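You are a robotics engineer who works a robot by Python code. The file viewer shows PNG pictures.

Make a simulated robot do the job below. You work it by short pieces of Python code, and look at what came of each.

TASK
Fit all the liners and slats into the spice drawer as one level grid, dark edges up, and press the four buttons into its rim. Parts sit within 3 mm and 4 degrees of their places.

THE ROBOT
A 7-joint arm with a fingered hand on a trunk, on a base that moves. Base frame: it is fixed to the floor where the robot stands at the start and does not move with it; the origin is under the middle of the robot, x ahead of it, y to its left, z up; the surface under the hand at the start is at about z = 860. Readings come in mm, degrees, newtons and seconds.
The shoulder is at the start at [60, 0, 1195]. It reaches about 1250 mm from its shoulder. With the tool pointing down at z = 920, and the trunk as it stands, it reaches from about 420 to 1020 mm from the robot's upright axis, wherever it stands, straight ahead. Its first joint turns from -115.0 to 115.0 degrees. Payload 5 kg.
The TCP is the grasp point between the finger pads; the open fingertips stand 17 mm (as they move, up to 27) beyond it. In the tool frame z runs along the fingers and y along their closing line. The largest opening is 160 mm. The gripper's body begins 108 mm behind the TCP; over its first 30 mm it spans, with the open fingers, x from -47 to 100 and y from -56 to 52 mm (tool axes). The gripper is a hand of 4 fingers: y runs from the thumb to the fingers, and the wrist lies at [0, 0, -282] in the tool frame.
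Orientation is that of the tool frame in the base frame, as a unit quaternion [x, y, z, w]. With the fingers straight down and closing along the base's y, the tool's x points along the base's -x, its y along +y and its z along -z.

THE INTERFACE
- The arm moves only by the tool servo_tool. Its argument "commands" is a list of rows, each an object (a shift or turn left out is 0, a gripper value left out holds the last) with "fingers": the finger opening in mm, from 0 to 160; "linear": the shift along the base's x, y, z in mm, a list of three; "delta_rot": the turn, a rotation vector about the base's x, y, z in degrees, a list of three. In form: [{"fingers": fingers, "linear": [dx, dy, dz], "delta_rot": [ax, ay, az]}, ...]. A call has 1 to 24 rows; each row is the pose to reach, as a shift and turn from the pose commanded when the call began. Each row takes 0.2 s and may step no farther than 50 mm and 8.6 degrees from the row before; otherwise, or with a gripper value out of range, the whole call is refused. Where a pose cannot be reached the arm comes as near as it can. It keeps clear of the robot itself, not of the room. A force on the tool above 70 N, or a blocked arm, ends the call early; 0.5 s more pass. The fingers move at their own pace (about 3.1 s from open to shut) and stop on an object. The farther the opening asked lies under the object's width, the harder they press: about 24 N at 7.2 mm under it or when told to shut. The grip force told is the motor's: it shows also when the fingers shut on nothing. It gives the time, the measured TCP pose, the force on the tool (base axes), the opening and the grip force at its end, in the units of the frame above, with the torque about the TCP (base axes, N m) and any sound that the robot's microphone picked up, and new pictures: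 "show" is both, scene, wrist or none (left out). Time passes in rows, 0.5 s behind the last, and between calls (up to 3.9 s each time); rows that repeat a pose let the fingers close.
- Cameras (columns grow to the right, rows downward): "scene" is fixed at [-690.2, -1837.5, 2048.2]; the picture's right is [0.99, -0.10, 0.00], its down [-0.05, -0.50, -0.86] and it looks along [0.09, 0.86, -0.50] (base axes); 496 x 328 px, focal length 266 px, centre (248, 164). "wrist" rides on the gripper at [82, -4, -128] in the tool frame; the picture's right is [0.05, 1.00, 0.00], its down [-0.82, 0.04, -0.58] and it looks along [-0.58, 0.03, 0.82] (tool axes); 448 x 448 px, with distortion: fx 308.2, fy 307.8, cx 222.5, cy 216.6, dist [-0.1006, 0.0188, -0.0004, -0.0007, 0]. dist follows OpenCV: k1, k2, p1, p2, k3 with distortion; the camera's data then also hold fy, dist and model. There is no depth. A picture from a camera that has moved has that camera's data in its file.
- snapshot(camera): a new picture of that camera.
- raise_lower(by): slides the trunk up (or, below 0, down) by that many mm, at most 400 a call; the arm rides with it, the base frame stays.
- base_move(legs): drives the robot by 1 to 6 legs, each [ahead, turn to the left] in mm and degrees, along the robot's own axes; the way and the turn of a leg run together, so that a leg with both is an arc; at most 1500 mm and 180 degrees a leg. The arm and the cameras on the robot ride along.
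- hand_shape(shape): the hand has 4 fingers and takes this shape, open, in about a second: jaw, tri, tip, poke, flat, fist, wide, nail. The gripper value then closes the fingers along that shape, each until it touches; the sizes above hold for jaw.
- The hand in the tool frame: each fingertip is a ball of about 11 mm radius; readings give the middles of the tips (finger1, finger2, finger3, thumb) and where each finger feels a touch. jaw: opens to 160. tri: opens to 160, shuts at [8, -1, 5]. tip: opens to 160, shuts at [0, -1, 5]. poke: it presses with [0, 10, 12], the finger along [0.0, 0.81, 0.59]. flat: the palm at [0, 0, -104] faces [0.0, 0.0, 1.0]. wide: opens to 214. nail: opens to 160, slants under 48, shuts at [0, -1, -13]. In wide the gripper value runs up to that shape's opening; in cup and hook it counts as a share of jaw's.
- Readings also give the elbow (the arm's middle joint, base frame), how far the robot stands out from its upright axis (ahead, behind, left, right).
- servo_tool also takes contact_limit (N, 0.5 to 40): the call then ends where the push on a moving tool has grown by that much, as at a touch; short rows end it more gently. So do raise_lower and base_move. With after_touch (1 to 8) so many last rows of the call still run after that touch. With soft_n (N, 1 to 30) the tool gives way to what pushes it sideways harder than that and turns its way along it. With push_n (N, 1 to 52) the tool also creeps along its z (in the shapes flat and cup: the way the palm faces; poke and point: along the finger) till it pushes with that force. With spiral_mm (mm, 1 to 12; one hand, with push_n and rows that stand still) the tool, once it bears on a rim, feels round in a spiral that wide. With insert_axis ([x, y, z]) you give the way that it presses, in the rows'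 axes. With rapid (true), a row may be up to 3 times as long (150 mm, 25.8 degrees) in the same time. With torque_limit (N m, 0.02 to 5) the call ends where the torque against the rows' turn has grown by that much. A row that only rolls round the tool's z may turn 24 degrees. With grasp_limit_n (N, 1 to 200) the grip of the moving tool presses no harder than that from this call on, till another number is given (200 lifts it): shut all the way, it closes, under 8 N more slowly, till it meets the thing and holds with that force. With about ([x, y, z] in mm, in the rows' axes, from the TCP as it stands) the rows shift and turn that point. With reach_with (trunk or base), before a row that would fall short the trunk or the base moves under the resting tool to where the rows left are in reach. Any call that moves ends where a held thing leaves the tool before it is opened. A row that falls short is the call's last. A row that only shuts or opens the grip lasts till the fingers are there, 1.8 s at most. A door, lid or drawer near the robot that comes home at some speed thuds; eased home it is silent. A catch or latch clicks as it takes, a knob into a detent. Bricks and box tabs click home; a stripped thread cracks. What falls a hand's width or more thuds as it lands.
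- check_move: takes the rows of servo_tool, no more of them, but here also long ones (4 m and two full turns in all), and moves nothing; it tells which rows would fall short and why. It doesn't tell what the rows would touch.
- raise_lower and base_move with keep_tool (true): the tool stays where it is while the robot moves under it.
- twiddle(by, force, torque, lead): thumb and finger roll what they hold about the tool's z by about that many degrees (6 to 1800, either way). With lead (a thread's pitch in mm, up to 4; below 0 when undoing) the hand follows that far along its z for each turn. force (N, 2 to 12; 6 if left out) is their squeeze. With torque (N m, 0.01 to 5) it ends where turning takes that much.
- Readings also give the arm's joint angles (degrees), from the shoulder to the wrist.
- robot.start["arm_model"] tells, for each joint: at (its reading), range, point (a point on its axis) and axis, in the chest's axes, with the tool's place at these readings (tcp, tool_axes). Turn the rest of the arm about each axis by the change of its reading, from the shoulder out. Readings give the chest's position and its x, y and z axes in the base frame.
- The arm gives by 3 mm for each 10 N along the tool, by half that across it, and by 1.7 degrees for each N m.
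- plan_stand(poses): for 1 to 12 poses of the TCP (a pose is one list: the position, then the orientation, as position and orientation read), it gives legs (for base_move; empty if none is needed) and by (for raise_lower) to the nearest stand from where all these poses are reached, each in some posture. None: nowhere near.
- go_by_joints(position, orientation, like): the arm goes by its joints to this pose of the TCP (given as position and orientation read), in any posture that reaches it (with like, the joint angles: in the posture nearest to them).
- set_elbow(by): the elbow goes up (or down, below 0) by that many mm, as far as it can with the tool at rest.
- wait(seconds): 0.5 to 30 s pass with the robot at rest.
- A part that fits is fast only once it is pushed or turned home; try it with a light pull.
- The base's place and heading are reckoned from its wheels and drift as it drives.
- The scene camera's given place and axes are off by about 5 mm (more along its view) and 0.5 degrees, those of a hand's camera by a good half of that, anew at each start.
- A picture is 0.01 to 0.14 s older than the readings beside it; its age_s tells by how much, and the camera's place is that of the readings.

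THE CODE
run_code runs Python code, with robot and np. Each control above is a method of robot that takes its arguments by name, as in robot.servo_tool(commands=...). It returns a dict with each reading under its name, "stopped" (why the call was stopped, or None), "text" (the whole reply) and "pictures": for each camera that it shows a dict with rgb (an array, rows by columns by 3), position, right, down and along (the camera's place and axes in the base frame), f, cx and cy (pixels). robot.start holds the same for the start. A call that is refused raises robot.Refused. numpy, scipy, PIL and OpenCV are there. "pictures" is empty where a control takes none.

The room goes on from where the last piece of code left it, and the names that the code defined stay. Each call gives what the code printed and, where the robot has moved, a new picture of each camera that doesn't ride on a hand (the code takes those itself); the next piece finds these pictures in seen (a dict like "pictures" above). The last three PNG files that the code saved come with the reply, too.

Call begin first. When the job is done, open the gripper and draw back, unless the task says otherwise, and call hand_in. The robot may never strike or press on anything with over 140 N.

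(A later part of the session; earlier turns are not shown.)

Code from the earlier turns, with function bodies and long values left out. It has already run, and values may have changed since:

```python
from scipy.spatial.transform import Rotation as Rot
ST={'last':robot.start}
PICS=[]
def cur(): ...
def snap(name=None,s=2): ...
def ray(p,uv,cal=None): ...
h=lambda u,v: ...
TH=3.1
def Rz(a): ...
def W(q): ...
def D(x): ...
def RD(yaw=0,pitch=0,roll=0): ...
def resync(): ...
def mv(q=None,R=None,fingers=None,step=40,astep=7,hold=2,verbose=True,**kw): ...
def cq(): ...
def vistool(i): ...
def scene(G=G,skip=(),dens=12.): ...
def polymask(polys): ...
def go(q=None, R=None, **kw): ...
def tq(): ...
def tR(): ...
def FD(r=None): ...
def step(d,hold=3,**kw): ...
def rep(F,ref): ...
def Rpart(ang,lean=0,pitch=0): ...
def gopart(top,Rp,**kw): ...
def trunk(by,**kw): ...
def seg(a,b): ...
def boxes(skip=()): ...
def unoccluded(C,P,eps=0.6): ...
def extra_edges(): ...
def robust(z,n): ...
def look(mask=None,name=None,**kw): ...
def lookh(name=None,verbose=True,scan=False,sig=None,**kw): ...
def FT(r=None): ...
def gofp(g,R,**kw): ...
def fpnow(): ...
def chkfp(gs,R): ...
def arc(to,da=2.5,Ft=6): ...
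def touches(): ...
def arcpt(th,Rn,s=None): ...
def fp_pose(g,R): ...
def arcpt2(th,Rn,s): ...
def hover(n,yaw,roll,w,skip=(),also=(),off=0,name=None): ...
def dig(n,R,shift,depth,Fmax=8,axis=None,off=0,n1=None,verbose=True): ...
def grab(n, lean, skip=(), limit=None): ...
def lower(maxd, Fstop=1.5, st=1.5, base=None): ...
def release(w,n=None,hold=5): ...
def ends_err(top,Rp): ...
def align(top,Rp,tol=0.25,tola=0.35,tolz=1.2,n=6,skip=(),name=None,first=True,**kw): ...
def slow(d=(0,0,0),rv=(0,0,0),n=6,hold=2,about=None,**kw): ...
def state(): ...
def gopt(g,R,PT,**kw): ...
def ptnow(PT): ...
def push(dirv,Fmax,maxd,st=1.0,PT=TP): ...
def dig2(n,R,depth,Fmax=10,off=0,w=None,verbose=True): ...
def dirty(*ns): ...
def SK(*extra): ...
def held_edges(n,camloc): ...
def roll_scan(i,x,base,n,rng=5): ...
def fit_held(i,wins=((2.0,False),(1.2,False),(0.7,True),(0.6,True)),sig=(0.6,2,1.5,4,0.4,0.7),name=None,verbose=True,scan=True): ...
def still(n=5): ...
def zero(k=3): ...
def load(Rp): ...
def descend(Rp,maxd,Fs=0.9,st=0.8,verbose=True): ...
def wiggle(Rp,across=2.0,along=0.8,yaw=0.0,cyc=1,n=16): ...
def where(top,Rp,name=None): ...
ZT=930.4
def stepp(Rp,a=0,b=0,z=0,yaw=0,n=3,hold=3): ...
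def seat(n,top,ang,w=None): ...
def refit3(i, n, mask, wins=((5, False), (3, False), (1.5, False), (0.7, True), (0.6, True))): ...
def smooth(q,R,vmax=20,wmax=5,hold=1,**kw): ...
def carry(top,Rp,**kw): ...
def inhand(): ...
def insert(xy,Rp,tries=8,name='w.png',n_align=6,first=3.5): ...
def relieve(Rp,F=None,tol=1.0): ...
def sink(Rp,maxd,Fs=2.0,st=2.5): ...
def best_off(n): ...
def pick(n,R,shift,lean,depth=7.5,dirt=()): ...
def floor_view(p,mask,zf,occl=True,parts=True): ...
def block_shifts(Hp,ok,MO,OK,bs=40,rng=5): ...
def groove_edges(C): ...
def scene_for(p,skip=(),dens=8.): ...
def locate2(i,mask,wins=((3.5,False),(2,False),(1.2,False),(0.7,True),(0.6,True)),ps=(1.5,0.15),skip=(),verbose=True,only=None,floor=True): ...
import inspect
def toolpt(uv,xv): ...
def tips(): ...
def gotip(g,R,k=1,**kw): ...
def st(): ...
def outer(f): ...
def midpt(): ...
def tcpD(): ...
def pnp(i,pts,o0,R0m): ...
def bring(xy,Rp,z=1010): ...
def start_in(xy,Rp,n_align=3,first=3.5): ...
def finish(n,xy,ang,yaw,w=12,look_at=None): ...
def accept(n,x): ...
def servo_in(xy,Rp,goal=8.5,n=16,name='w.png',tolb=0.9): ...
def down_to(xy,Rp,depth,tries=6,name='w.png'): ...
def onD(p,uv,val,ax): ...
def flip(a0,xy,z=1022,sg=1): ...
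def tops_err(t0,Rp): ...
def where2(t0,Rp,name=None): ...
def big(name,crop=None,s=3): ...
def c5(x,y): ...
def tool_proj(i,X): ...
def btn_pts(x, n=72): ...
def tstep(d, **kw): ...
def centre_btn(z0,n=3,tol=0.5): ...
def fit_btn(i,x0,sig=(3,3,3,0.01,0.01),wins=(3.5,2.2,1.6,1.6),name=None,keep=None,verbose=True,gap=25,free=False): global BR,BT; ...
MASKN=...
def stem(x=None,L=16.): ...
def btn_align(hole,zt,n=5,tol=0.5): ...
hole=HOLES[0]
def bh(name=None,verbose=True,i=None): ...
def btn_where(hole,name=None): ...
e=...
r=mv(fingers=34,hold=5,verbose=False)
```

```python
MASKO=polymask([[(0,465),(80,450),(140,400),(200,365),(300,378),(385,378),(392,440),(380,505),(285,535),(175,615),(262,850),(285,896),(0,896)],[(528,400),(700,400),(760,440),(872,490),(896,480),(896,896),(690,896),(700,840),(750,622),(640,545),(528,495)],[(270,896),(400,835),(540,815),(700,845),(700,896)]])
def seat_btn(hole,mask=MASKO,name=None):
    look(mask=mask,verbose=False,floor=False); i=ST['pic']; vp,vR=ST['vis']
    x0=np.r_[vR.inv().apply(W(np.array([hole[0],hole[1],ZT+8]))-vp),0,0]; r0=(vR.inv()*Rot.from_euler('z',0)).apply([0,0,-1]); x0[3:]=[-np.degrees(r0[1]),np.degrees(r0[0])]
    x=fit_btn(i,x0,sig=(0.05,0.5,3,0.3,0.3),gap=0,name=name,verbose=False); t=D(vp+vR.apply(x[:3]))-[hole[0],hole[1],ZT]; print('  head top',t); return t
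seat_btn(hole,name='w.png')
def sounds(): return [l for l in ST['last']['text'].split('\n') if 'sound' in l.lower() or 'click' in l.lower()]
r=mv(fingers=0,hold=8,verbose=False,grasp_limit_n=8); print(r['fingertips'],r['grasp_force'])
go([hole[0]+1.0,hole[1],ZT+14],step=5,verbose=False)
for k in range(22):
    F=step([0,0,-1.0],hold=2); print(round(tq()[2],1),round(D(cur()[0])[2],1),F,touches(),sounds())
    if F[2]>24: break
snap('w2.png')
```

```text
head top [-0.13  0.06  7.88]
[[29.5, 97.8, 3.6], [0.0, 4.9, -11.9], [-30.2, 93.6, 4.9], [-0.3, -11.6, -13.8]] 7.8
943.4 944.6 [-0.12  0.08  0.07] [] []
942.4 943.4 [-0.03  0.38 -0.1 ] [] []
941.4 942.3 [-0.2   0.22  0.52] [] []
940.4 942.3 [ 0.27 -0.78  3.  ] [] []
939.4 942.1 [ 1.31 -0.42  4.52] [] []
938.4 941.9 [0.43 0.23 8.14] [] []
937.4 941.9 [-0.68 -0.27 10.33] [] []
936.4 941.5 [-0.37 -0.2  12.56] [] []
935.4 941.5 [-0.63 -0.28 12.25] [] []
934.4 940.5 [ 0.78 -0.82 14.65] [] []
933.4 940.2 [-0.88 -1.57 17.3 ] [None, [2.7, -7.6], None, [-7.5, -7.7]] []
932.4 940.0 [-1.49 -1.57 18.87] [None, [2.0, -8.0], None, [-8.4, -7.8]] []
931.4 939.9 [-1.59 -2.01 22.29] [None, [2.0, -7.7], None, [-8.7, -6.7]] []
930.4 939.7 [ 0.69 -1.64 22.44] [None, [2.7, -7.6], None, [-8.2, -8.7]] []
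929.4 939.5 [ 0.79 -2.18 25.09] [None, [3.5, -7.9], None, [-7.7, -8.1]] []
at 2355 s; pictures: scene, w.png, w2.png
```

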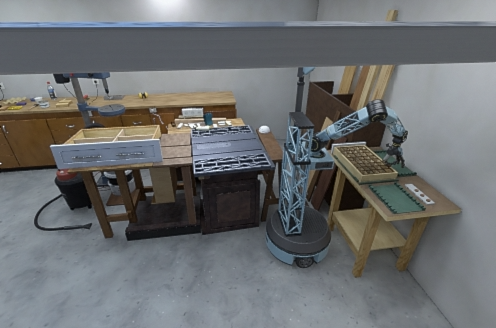

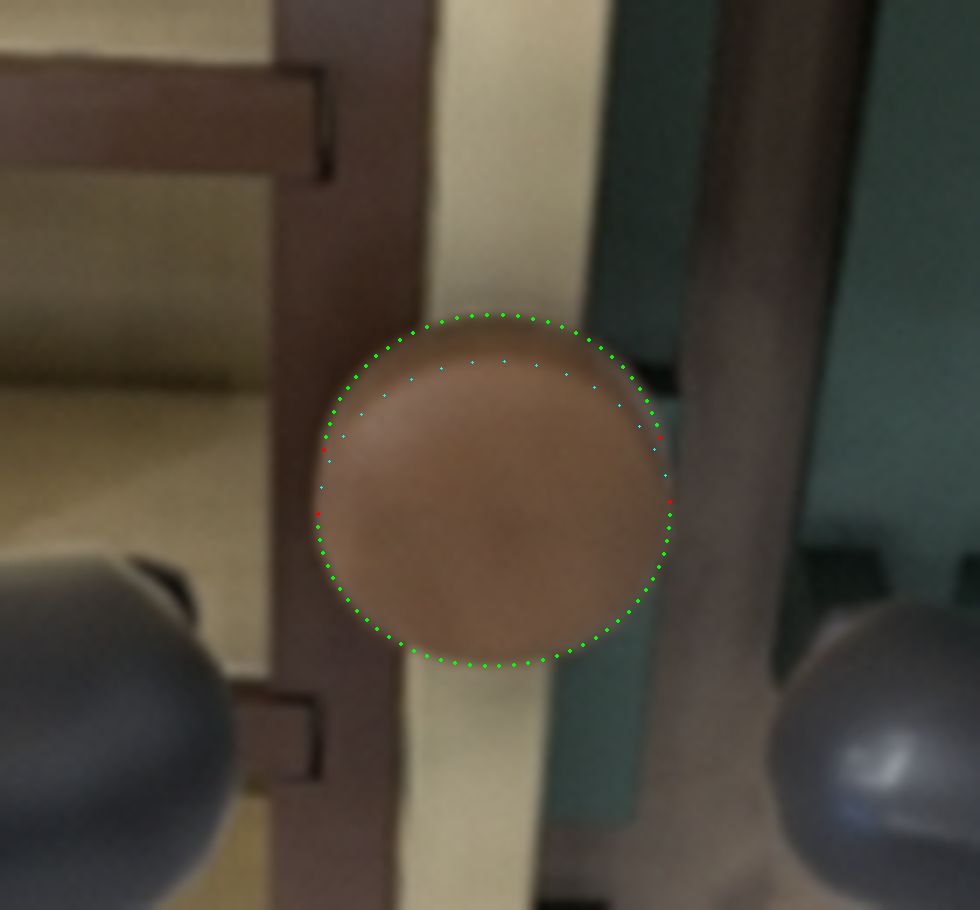

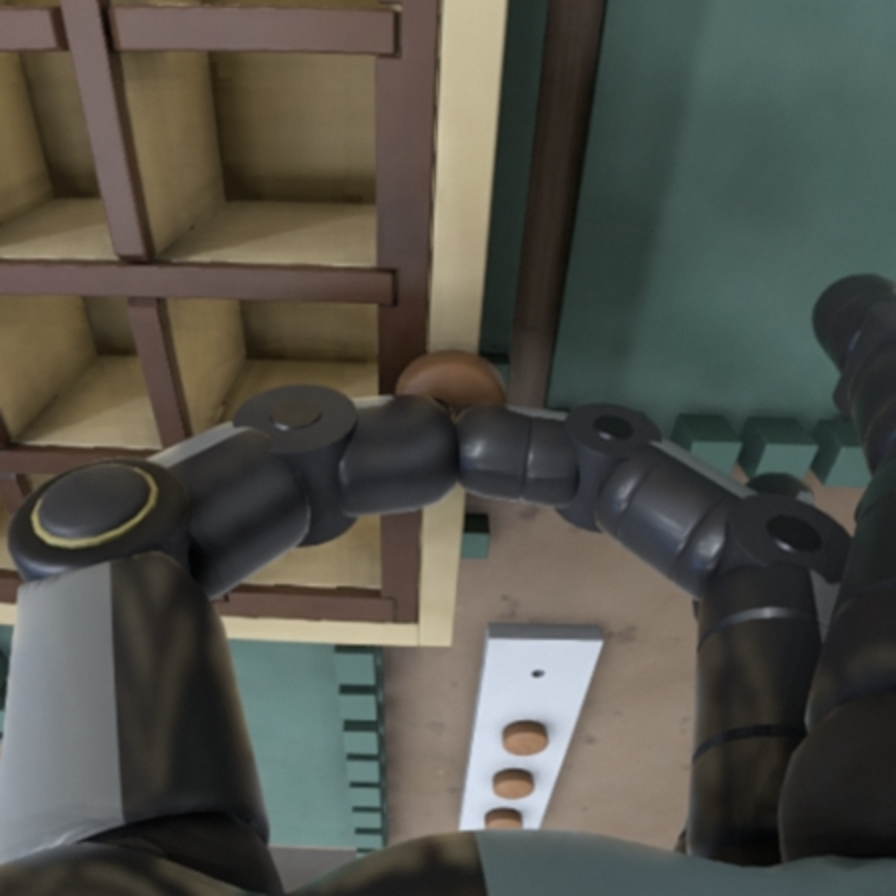

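```python
print(ST['last']['text'])
slow([0,0,12],n=5); mv(fingers=34,hold=6,verbose=False); go([hole[0],hole[1],ZT+30],step=8,verbose=False,hold=3)
seat_btn(hole,name='w.png')
# oblique view
slow([0,60,0],n=6); mv(fingers=47,hold=4,verbose=False); 
i=snap(); ST['pic']=i; big('a.png',(150,200,310,330),7)
```

```text
t: 2355.3
position: [671.2, -90.1, 939.5]
orientation: [0.688, 0.725, 0.003, -0.001]
contact_force: [1.3, -2.6, 25.1]
mean force: [0.91, -2.13, 25.09]
ft_torque: [0.0, 0.1, 0.03]
grip_width: 0.2
grasp_force: 7.9
shape: nail
fingertips: [[29.6, 93.3, 4.1], [0.1, 6.9, -13.5], [-30.2, 93.6, 4.9], [0.1, -12.2, -15.7]]
touch: [-, [0.5, 3.5, -7.9], -, [0.0, -7.7, -8.1]]
joint angles: [50.6, 44.9, 57.1, 109.8, -47.6, 52.9, 27.5]
elbow: [323.2, -261.7, 1474.5]
joints allow a turn about the tool's z of: [240.0, -210.0]
trunk travel left (down, up): [-492.0, 498.0]
robot x, y, heading: [2.4, 1.8, 0.4]
stands out: [779.0, 310.0, 350.0, 354.0]
chest position: [-0.2, 0.6, 1135.8]
chest axes: [[1.0, 0.0029, 0.001], [-0.0029, 1.0, 0.0], [-0.001, 0.0, 1.0]]
stops so far: 1, the hardest at 73 N
  head top [0.17 0.04 8.49]
at 2364 s; pictures: scene, w.png, a.png
```

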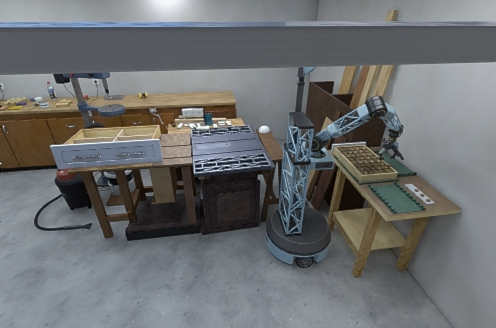

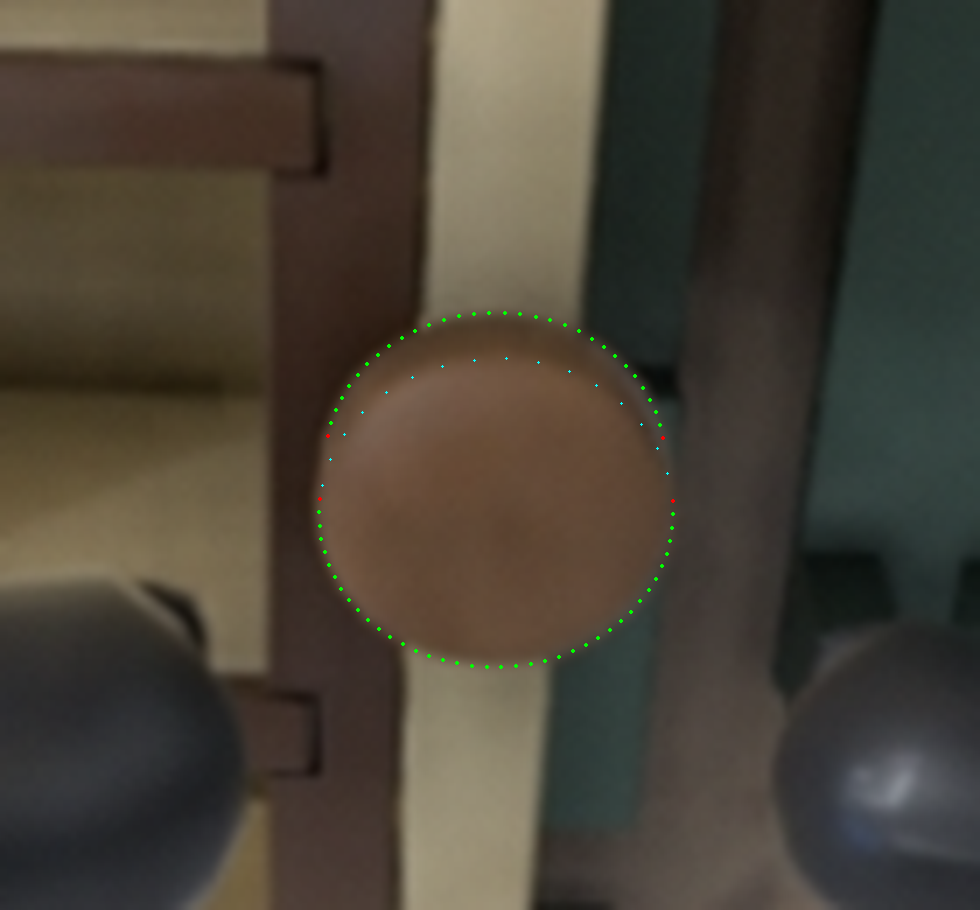

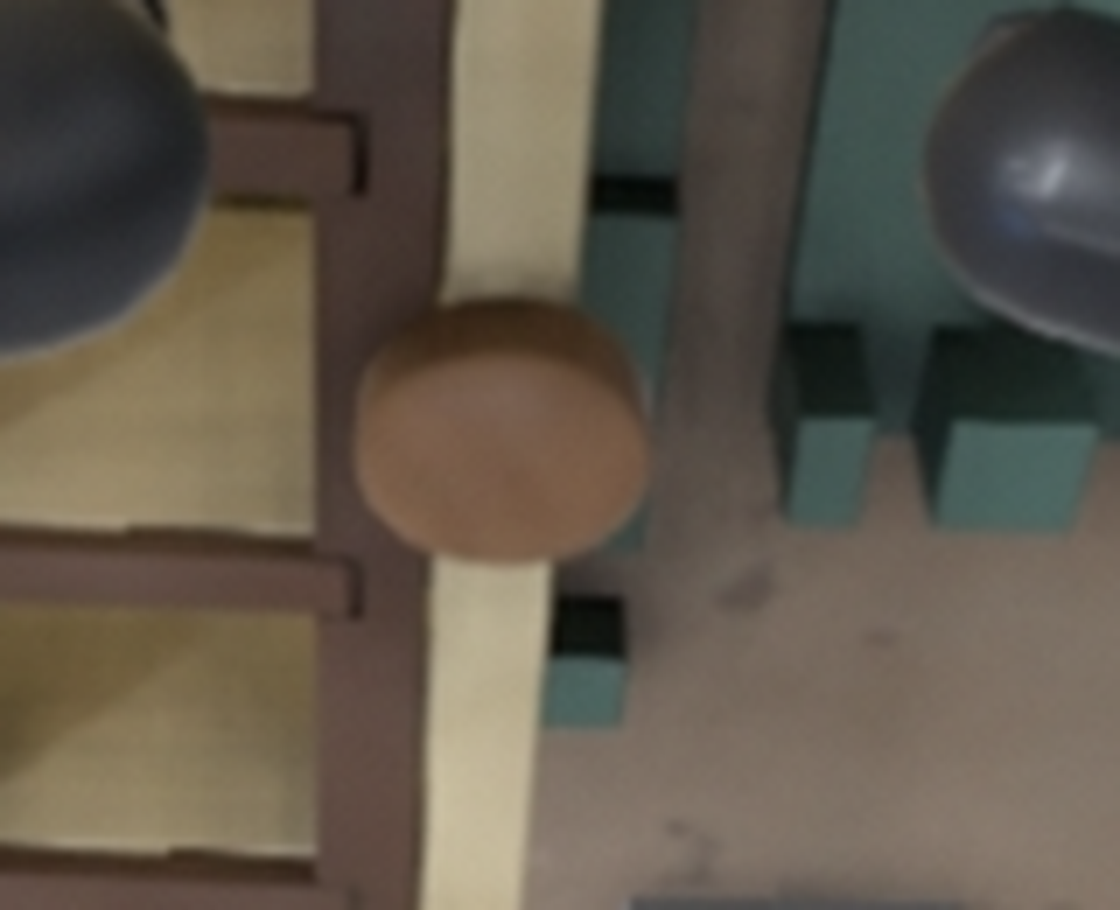

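```python
mv(fingers=35,hold=3,verbose=False)
go([hole[0]+0.6,hole[1],ZT+14],step=10,verbose=False,hold=3); look(mask=MASKO,verbose=False,floor=False); print(D(ST['vis'][0])-[hole[0],hole[1],ZT])
go([hole[0]+0.6,hole[1],ZT+4],step=4,verbose=False,hold=3)
for k in range(9):
    F=step([0,0,-0.8],hold=2)
    if F[2]>1.0: break
print(k,F,touches()); i=snap(); x0=fit_btn(i,[0,-0.5,-8,0,0],sig=(0.05,1,2,.1,.1))
r=mv(fingers=0,hold=6,verbose=False,grasp_limit_n=6); print(r['grip_width'],r['grasp_force'],touches(),FD())
for k in range(4):
    F=step([0,0,1.0],hold=3); print(F,touches(),ST['last']['grasp_force'],ST['last']['grip_width'],ST['last']['stopped']); i=snap(); fit_btn(i,x0,sig=(0.05,1,3,.1,.1))
    if F[2]<-2.5: break
```

```text
[ 1.67  0.25 13.93]
8 [-0.01  0.36 -0.14] []
  button [ 0.07 -0.14 -9.75 -0.01 -0.06] n 48 med 0.23 sd [0.05 0.05 0.09 0.1  0.1 ]
24.2 6.3 [None, [13.2, -12.6], None, [-17.9, -2.3]] [-0.62 -0.12  0.66]
[-0.7  -2.42 -1.44] [None, [12.9, -12.1], None, [-18.5, -2.0]] 5.6 24.0 None
  button [ 0.16  0.18 -9.51 -0.02 -0.12] n 50 med 0.26 sd [0.05 0.06 0.09 0.1  0.1 ]
[-0.51 -2.1  -2.97] [None, [13.2, -10.8], None, [-18.3, -2.2]] 6.0 23.9 None
  button [ 0.14  0.14 -9.27 -0.   -0.1 ] n 49 med 0.22 sd [0.05 0.06 0.08 0.1  0.1 ]
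at 2380 s; pictures: scene
```

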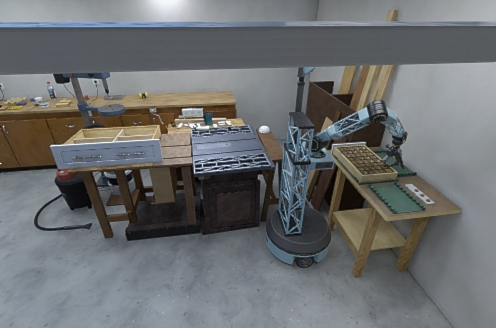

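```python
step([0,0,-1.5],hold=1); mv(fingers=35,hold=5,verbose=False); step([0,0,4.0],step=2,hold=3)
i=snap(); x0=fit_btn(i,[0,-0.5,-7,0,0],sig=(0.05,1,2,.1,.1)); print(FD(),touches())
r=mv(fingers=0,hold=6,verbose=False,grasp_limit_n=6); print(r['grip_width'],r['grasp_force'],touches(),FD())
for k in range(5):
    F=step([0,0,0.8],hold=3); print(F,touches(),ST['last']['grasp_force'],ST['last']['grip_width'],ST['last']['stopped']); seat_btn(hole,mask=MASKN)
    if F[2]<-3: break
```

```text
button [ 0.02  0.02 -7.53 -0.    0.01] n 50 med 0.15 sd [0.05 0.05 0.08 0.1  0.1 ]
[-0.26 -0.04 -0.04] []
23.3 5.8 [None, [12.7, -10.9], None, [-14.8, -11.4]] [ 1.29 -0.14  0.1 ]
[ 2.28  0.87 -1.13] [None, [13.1, -10.7], None, [-15.1, -10.1]] 6.5 22.9 None
  head top [-0.07 -0.02  8.67]
[ 1.08  0.22 -0.35] [None, [12.3, -8.8], None, [-14.8, -9.5]] 3.2 22.2 None
  head top [-0.09 -0.02  8.57]
[ 1.86 -0.56 -0.4 ] [None, [12.7, -8.9], None, [-15.2, -8.9]] 5.7 21.9 None
  head top [-0.13 -0.03  8.65]
[ 3.21 -0.88  0.99] [None, [12.7, -8.0], None, [-15.4, -7.6]] 5.1 21.6 None
  head top [-0.11 -0.03  8.69]
[ 3.16 -0.49  0.72] [None, [12.6, -4.6], None, [-14.1, -5.9]] 5.8 21.5 None
  head top [-0.08 -0.03  8.67]
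at 2392 s; pictures: scene
```

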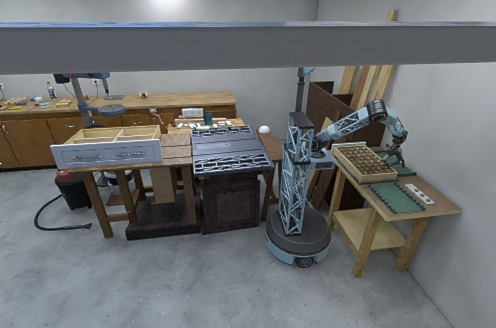

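```python
def centre_btn(z0,n=3,tol=0.45):
    for k in range(n):
        i=snap(); xb=fit_btn(i,[0,0,z0,0,0],sig=(3,3,2,0.01,0.01),gap=0); ft=np.array(ST['last']['fingertips']); mid=np.array([(ft[1,0]+ft[3,0])/2,(ft[1,1]-10.3+ft[3,1]+13)/2-0.3])
        e=xb[:2]-mid; z0=xb[2]
        if np.abs(e).max()<tol: break
        tstep([e[0],e[1],0],step=1.5)
    return xb
def pick_btn(v,yaw=-90):
    R=RD(yaw,0,0)
    smooth([205.5,v,990],R,vmax=25); r=mv(fingers=37,hold=4,verbose=False)
    smooth([205.5,v,925],R,vmax=15); go([205.5,v,896],R,step=10,hold=3,contact_limit=5,verbose=False); assert not ST['last']['stopped']
    i=snap(); xb=fit_btn(i,[0,0,20,0,0],sig=(5,5,3,.01,.01),wins=(10,5,2.5,1.6),gap=0)
    tstep([xb[0],xb[1],xb[2]-4],step=3); xb=centre_btn(4)
    tstep([0,0,xb[2]+4.5],step=2); xb=centre_btn(-4.5)
    for k in range(10):
        F=step([0,0,-0.8],hold=2)
        if F[2]>1.3: break
    print(k,F,touches()); i=snap(); xb=fit_btn(i,[0,0,-7.5,0,0],sig=(3,3,2,.01,.01))
    if abs(xb[0])>0.9:
        step([0,0,1.2],hold=2); tstep([xb[0],0,0],step=0.6); F=step([0,0,-1.2],hold=2); i=snap(); xb=fit_btn(i,[0,0,-7.5,0,0],sig=(3,3,2,.01,.01))
    r=robot.servo_tool(commands=[{'fingers':0}]*5,grasp_limit_n=5,push_n=3); ST['last']=r; resync(); print(r['grip_width'],r['grasp_force'],touches(),FD())
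    step([0,0,3],hold=2); step([0,0,3],hold=2); slow([0,0,14],n=5); slow([0,0,30],n=6)
    i=snap(); x=fit_btn(i,[0,-0.5,-7.3,0,0],sig=(1.5,1,1,2,4),name='w.png'); ST['xb']=x; ST['bx']=x[0]; print(ST['last']['grasp_force'],touches())
mv(fingers=37,hold=4,verbose=False); slow([0,0,55],n=8)
pick_btn(-420); snap('w2.png')
```

```text
button [-0.33  0.84 19.64  0.   -0.  ] n 68 med 0.08 sd [0.12 0.03 0.2  0.01 0.01]
  button [-0.33 -0.98  3.92 -0.   -0.  ] n 67 med 0.11 sd [0.11 0.03 0.18 0.01 0.01]
  button [-0.34 -0.99  3.95 -0.   -0.  ] n 68 med 0.10 sd [0.11 0.03 0.17 0.01 0.01]
  button [-0.3  -0.01  3.69  0.   -0.  ] n 67 med 0.10 sd [0.11 0.03 0.18 0.01 0.01]
  button [ 0.45 -0.65 -5.04 -0.   -0.  ] n 67 med 0.08 sd [0.1  0.03 0.15 0.01 0.01]
  button [-0.51  0.15 -5.18 -0.   -0.  ] n 68 med 0.11 sd [0.11 0.03 0.16 0.01 0.01]
  button [-0.28 -1.11 -4.21 -0.   -0.  ] n 68 med 0.08 sd [0.1  0.03 0.15 0.01 0.01]
4 [0.48 0.23 2.  ] [None, [23.3, -0.7], None, [-31.8, -1.0]]
  button [ 0.07 -0.53 -7.35 -0.   -0.  ] n 51 med 0.07 sd [0.11 0.04 0.17 0.01 0.01]
24.7 5.5 [None, [14.9, -9.1], None, [-19.4, -9.6]] [ 0.2  -0.01  2.73]
  button [-0.01  1.5  -6.98  0.85  2.36] n 22 med 1.03 sd [0.34 0.16 0.62 1.91 2.07]
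4.7 [None, [11.1, -4.7], None, [-15.9, -2.8]]
at 2425 s; pictures: scene, w.png, w2.png
```

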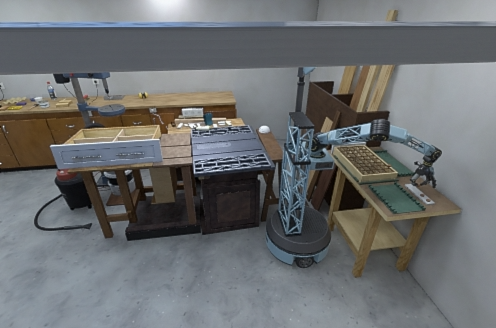

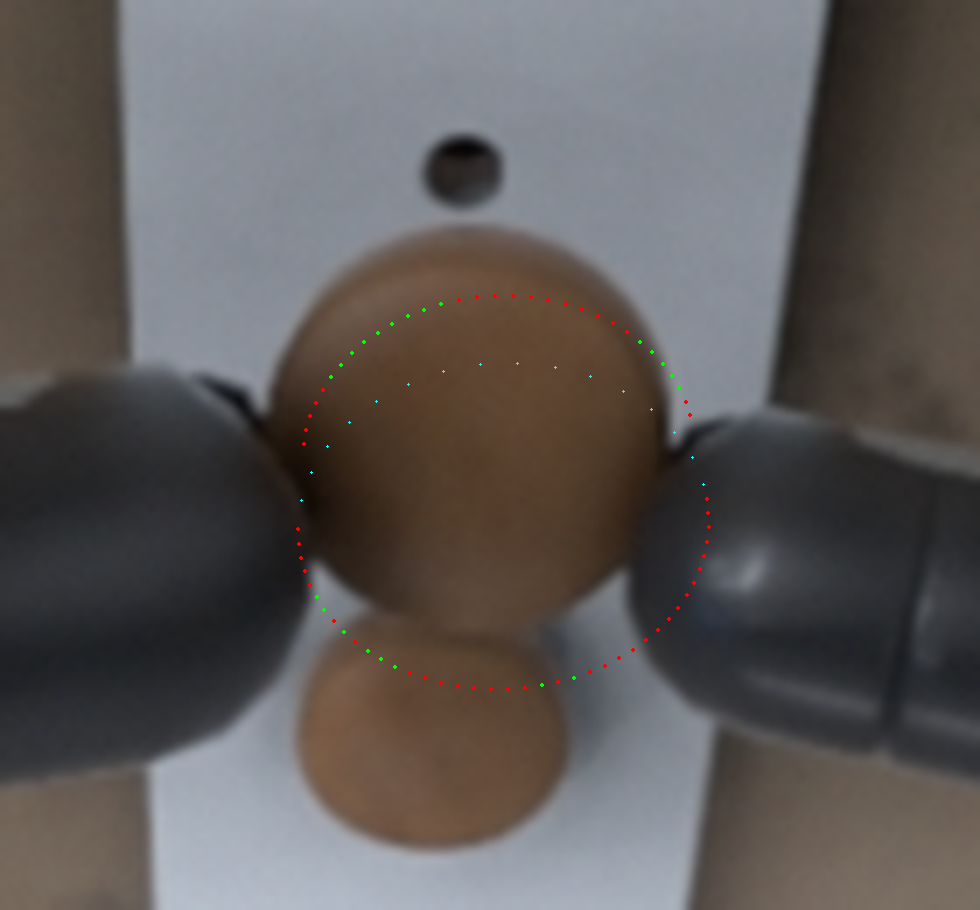

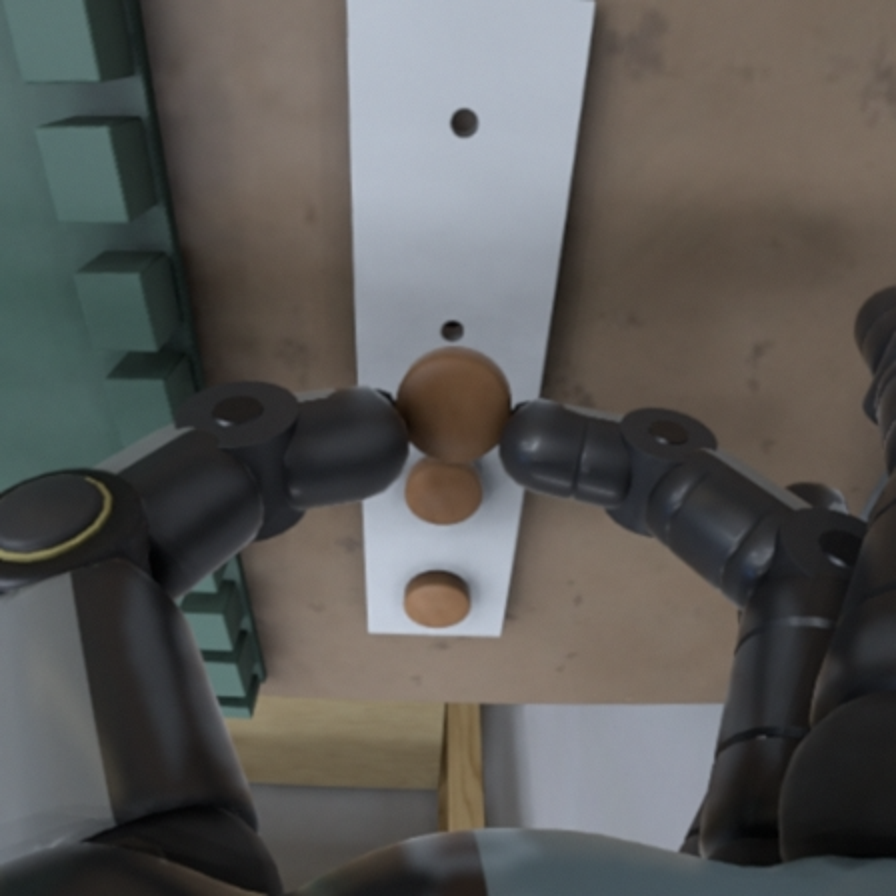

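```python
i=len(PICS)-1
x=fit_btn(i,[2,-0.5,-3,0,-10],sig=(3,2,3,3,10),wins=(6,3.5,2.2,1.6),name='w.png',gap=30)
robot.wait(seconds=2); i=snap(); x=fit_btn(i,x,sig=(3,2,3,3,10),gap=30); r=mv(hold=2,verbose=False); print(r['text'])
```

```text
button [ 2.46 -0.98 -0.87 -4.66 -9.88] n 43 med 0.14 sd [0.18 0.24 0.31 2.36 2.15]
  button [ 2.4  -1.21 -0.87 -7.31 -9.1 ] n 41 med 0.06 sd [0.15 0.21 0.31 2.15 1.66]
t: 2427.5
position: [745.2, -357.1, 918.5]
orientation: [0.688, 0.725, 0.001, -0.002]
contact_force: [0.2, -0.4, 0.1]
mean force: [0.0, -0.02, 0.27]
ft_torque: [0.01, 0.0, 0.0]
grip_width: 19.1
grasp_force: 5.0
shape: nail
fingertips: [[29.8, 101.4, 1.2], [-0.2, 19.7, -12.3], [-30.1, 100.9, 1.1], [-0.1, -24.5, -13.8]]
touch: [-, [3.0, 10.8, -4.6], -, [2.5, -16.0, -1.9]]
joint angles: [59.0, 58.1, 53.6, 83.4, -49.2, 63.8, 0.9]
elbow: [316.5, -356.1, 1379.6]
joints allow a turn about the tool's z of: [240.0, -180.0]
trunk travel left (down, up): [-492.0, 498.0]
robot x, y, heading: [2.4, 1.8, 0.4]
stands out: [859.0, 310.0, 350.0, 454.0]
chest position: [0.4, 0.8, 1136.9]
chest axes: [[1.0, 0.0029, -0.0001], [-0.0029, 1.0, 0.0002], [0.0001, -0.0002, 1.0]]
stops so far: 1, the hardest at 73 N
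at 2428 s; pictures: scene, w.png
```

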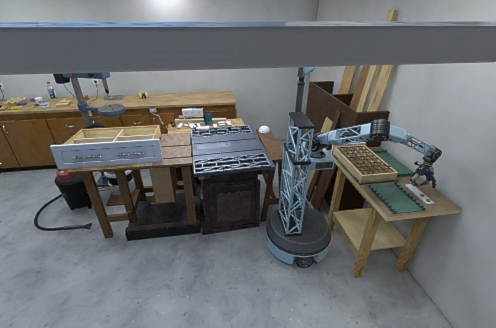

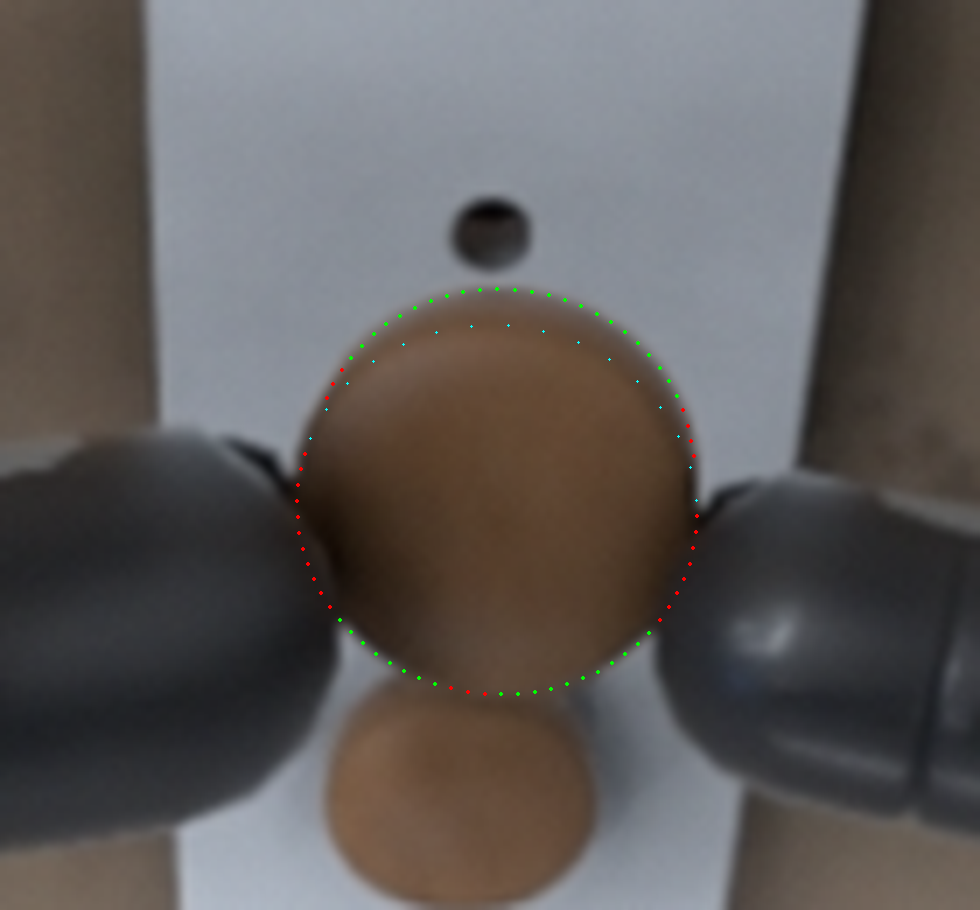

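```python
ST['xb']=x; p=PICS[i]; vp,vR=vistool(i)
C,d=ray(p,h(452,330)); C=vR.inv().apply(C-vp); d=vR.inv().apply(d); zt=0.7+(918.5-870.2); hp=C+d*(zt-C[2])/d[2]; print('hole',hp,'stem',stem(x))
e=hp-stem(x)
slow(tR().apply([e[0],e[1],e[2]-3])@Rz(TH),n=10,hold=3); zero(1)
for k in range(16):
    F=step([0,0,-1.0],hold=2); i=snap(); x=fit_btn(i,x,sig=(.3,1,1.5,3,6),gap=30,verbose=False); print(k,F,x,touches(),ST['last']['grip_width'])
    if F[2]>2.0: break
fit_btn(i,x,sig=(.3,1,1.5,3,6),gap=30,name='w.png'); snap('w2.png')
```

```text
hole [ 0.12 -0.66 49.  ] stem [-0.13  0.82 14.8 ]
  zero [ 0.28 -0.26 -0.18] [ 0.03 -0.   -0.02]
0 [ 0.19 -0.55 -0.36] [  2.59  -0.56  -0.03   0.23 -17.12] [None, [10.8, -4.0], None, [-16.8, -3.3]] 19.1
1 [-0.15  0.16 -0.53] [  2.37  -0.58  -0.06  -1.45 -14.89] [None, [10.9, -3.8], None, [-16.3, -1.9]] 19.1
2 [ 0.25 -0.    0.41] [  2.45  -0.65  -0.5   -2.84 -13.63] [None, [11.9, -3.2], None, [-16.2, -2.1]] 19.1
3 [ 1.25 -0.08  0.17] [  2.77  -0.38  -0.46  -0.4  -14.94] [None, [12.2, -3.9], None, [-15.4, -1.8]] 19.1
4 [0.9  0.14 0.21] [  3.04  -0.32  -0.84   0.85 -16.09] [None, [12.3, -4.5], None, [-16.4, -1.8]] 19.1
5 [ 2.01 -0.51  0.37] [  3.26   0.03  -0.88   3.3  -18.59] [None, [11.5, -4.0], None, [-15.5, -2.2]] 19.2
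6 [ 1.11 -0.6   1.29] [  3.17  -0.41  -1.25  -2.52 -16.8 ] [None, [11.9, -3.6], None, [-15.8, -2.7]] 19.2
7 [ 1.17 -0.74  1.02] [  3.28  -0.53  -1.22  -4.64 -16.94] [None, [11.8, -4.6], None, [-15.9, -1.7]] 19.2
8 [ 0.   -1.82  2.84] [  3.29  -0.39  -1.57  -4.47 -18.4 ] [None, [12.3, -5.9], None, [-16.4, -2.8]] 19.3
  button [  3.3   -0.44  -1.61  -4.73 -18.27] n 45 med 0.13 sd [0.28 0.19 0.22 2.25 1.86]
at 2438 s; pictures: scene, w.png, w2.png
```

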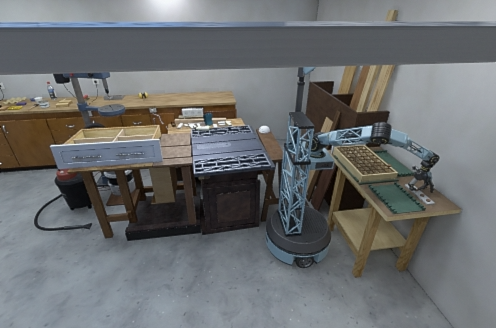

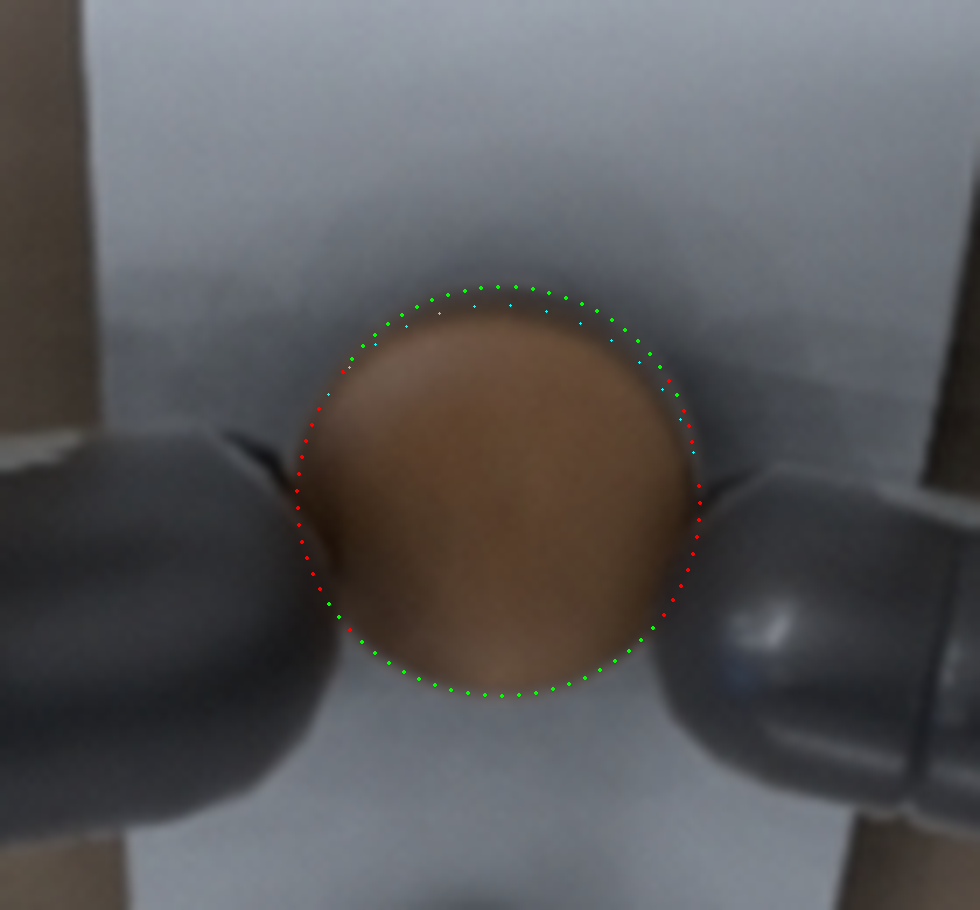

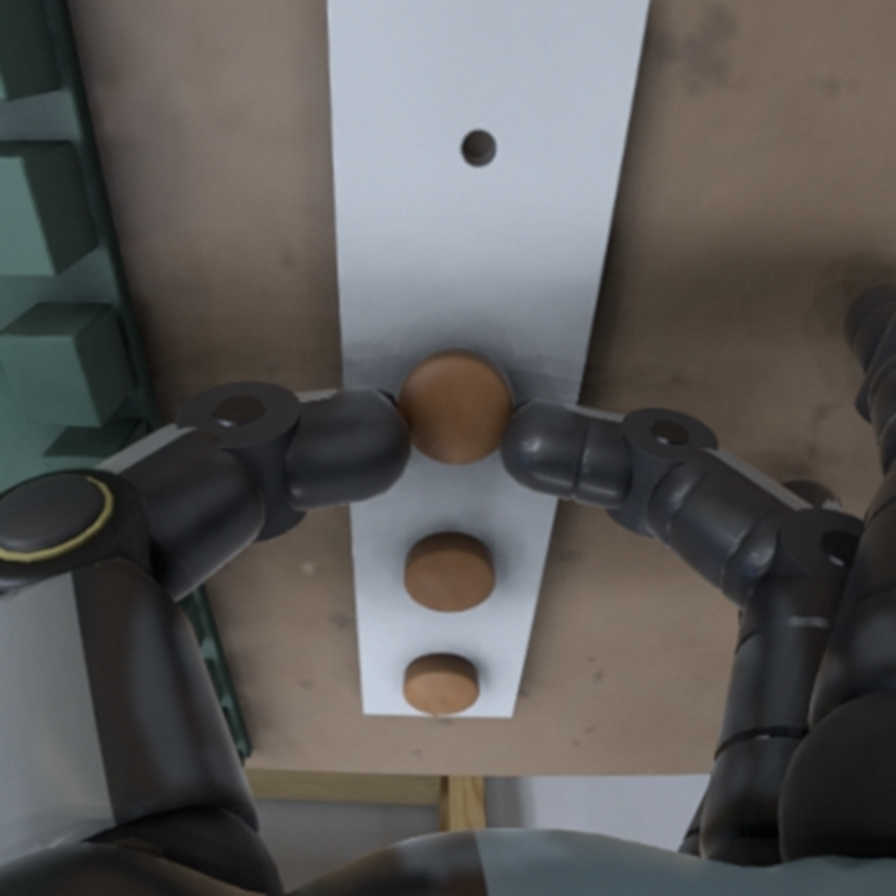

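```python
for k in range(3):
    F=tstep([-1.0,0,0.2],step=0.5,hold=2); print(F)
r=mv(fingers=37,hold=6,verbose=False); print(FD(),touches())
i=snap('w2.png'); xb=fit_btn(i,[3,-0.5,3,0,0],sig=(3,3,3,3,6),wins=(8,4,2.2,1.6),name='w.png')
```

```text
[ 0.04 -0.28  1.65]
[0.31 0.14 0.53]
[0.53 0.84 0.35]
[ 0.02 -0.14  0.22] []
  button [ 2.3   0.82  0.89  0.58 -2.09] n 51 med 0.07 sd [0.14 0.11 0.33 1.13 0.9 ]
at 2444 s; pictures: scene, w2.png, w.png
```

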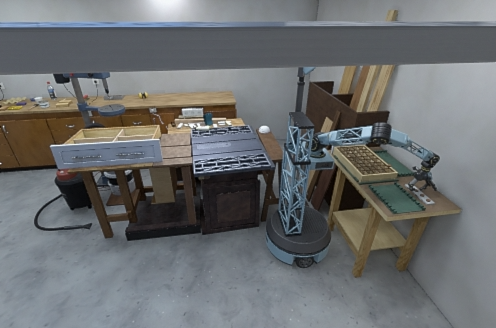

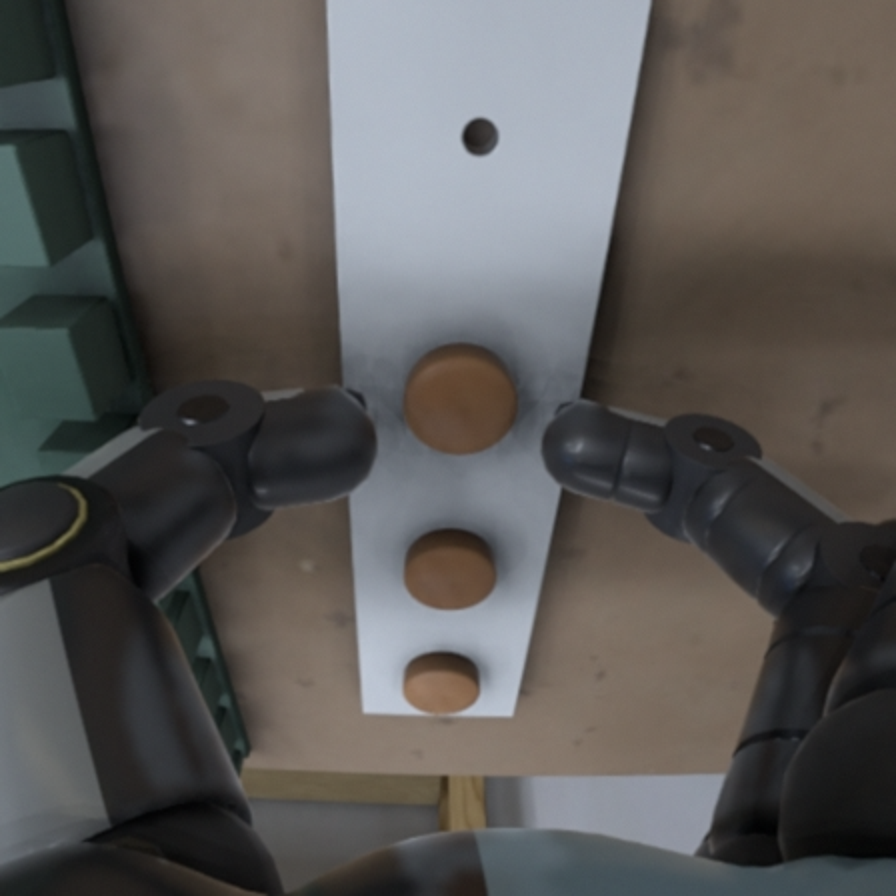

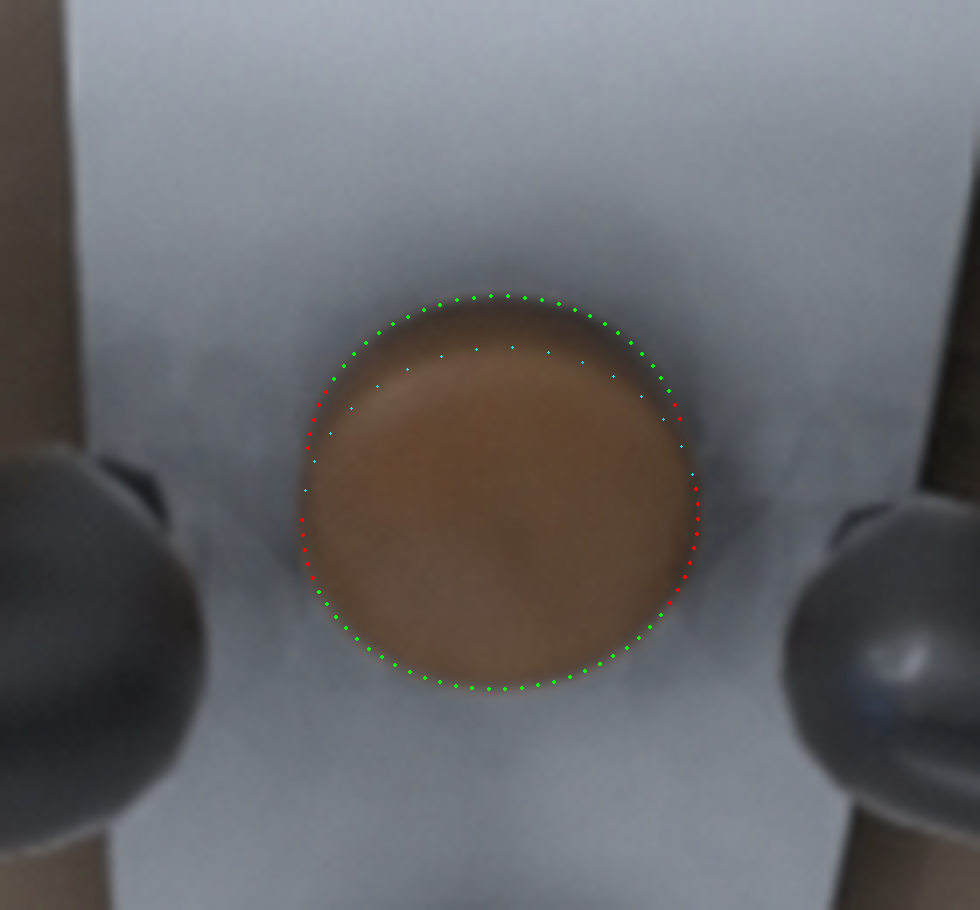

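```python
def grip_btn(z0):
    xb=centre_btn(z0,n=2)
    tstep([0,0,xb[2]+4.5],step=2); xb=centre_btn(-4.5)
    for k in range(10):
        F=step([0,0,-0.8],hold=2)
        if F[2]>1.3: break
    print(k,F,touches()); i=snap(); xb=fit_btn(i,[0,0,-7.5,0,0],sig=(3,3,2,.01,.01))
    if abs(xb[0])>0.7:
        step([0,0,1.2],hold=2); tstep([xb[0],0,0],step=0.6); F=step([0,0,-1.2],hold=2); i=snap(); xb=fit_btn(i,[0,0,-7.5,0,0],sig=(3,3,2,.01,.01))
    r=robot.servo_tool(commands=[{'fingers':0}]*5,grasp_limit_n=5,push_n=3); ST['last']=r; resync(); print(r['grip_width'],r['grasp_force'],touches(),FD())
    p0=D(cur()[0]); x=np.array([xb[0],-0.5,-7.5,0,0])
    for k in range(8):
        dd=(p0-D(cur()[0]))[:2]; F=FD()
        F=step(np.r_[np.clip(0.5*dd,-.5,.5),1.7],hold=2); i=snap(); x=fit_btn(i,x,sig=(.2,1,1.5,2,4),verbose=False)
        print('  ',D(cur()[0])-p0,F,x,touches(),ST['last']['grasp_force'])
        if x[2]>-4.5: print('slipping'); return False
    slow([0,0,34],n=8)
    i=snap(); x=fit_btn(i,x,sig=(1.5,1,1,2,4),name='w.png'); ST['xb']=x; ST['bx']=x[0]; print(ST['last']['grasp_force'],touches()); return True
print(grip_btn(1))
```

```text
button [ 2.55  0.73  0.16  0.   -0.  ] n 68 med 0.09 sd [0.1  0.03 0.16 0.01 0.01]
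  button [ 0.41  0.28  0.03  0.   -0.  ] n 68 med 0.08 sd [0.1  0.03 0.16 0.01 0.01]
  button [ 0.05 -1.   -4.26 -0.   -0.  ] n 67 med 0.06 sd [0.1  0.03 0.15 0.01 0.01]
4 [-0.08 -0.72  1.98] [None, [22.3, -0.7], None, None]
  button [-0.1  -1.47 -7.6  -0.   -0.  ] n 51 med 0.08 sd [0.11 0.04 0.17 0.01 0.01]
23.8 5.2 [[104.2, 8.7], [12.9, -12.2], [105.8, 8.8], [-19.2, -9.0]] [-0.57  0.18  2.82]
   [-0.39  0.12  0.6 ] [0.7  0.05 1.57] [-0.4  -0.52 -7.2  -1.82 -1.72] [[100.7, 10.8], [13.0, -11.0], [102.1, 9.7], [-16.2, -11.8]] 5.1
   [-1.44 -0.62  1.5 ] [0.04 0.19 0.41] [-0.63 -0.23 -6.66 -2.05 -2.93] [None, [13.3, -12.0], None, [-14.9, -11.4]] 5.3
   [-0.49 -1.58  2.8 ] [-1.18 -0.17 -0.51] [-0.65 -0.28 -6.45 -0.44 -2.91] [None, [11.9, -11.6], None, [-14.8, -12.3]] 5.0
   [-0.62 -0.37  4.  ] [-1.24 -0.05 -0.29] [-0.67 -0.18 -6.44  0.44 -4.7 ] [None, [11.8, -12.3], None, [-15.3, -11.7]] 4.8
   [0.12 0.29 5.8 ] [0.05 0.45 0.57] [-0.65  1.   -7.65  2.02 -6.63] [None, [12.8, -4.0], None, [-14.7, -8.5]] 5.1
   [0.96 1.15 6.9 ] [ 0.97 -0.4  -0.04] [-0.67  1.25 -7.    5.08 -4.52] [None, [13.4, -3.3], None, [-15.6, -8.0]] 5.2
   [-0.61 -0.17  8.2 ] [0.14 0.19 0.04] [-0.54 -0.11 -5.75  6.67 -8.76] [None, [12.3, -2.4], None, [-16.3, -3.7]] 4.6
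   [-0.29  0.12 10.8 ] [-0.54  0.28 -0.23] [-0.54 -0.22 -5.86  7.07 -6.83] [None, [11.7, -2.6], None, [-16.1, -2.6]] 5.2
  button [ 2.95 -0.82 -5.64  5.7  -8.77] n 36 med 0.12 sd [0.23 0.15 0.44 1.67 1.51]
5.1 [None, [11.9, -2.4], None, [-16.0, -3.1]]
True
at 2460 s; pictures: scene, w.png
```

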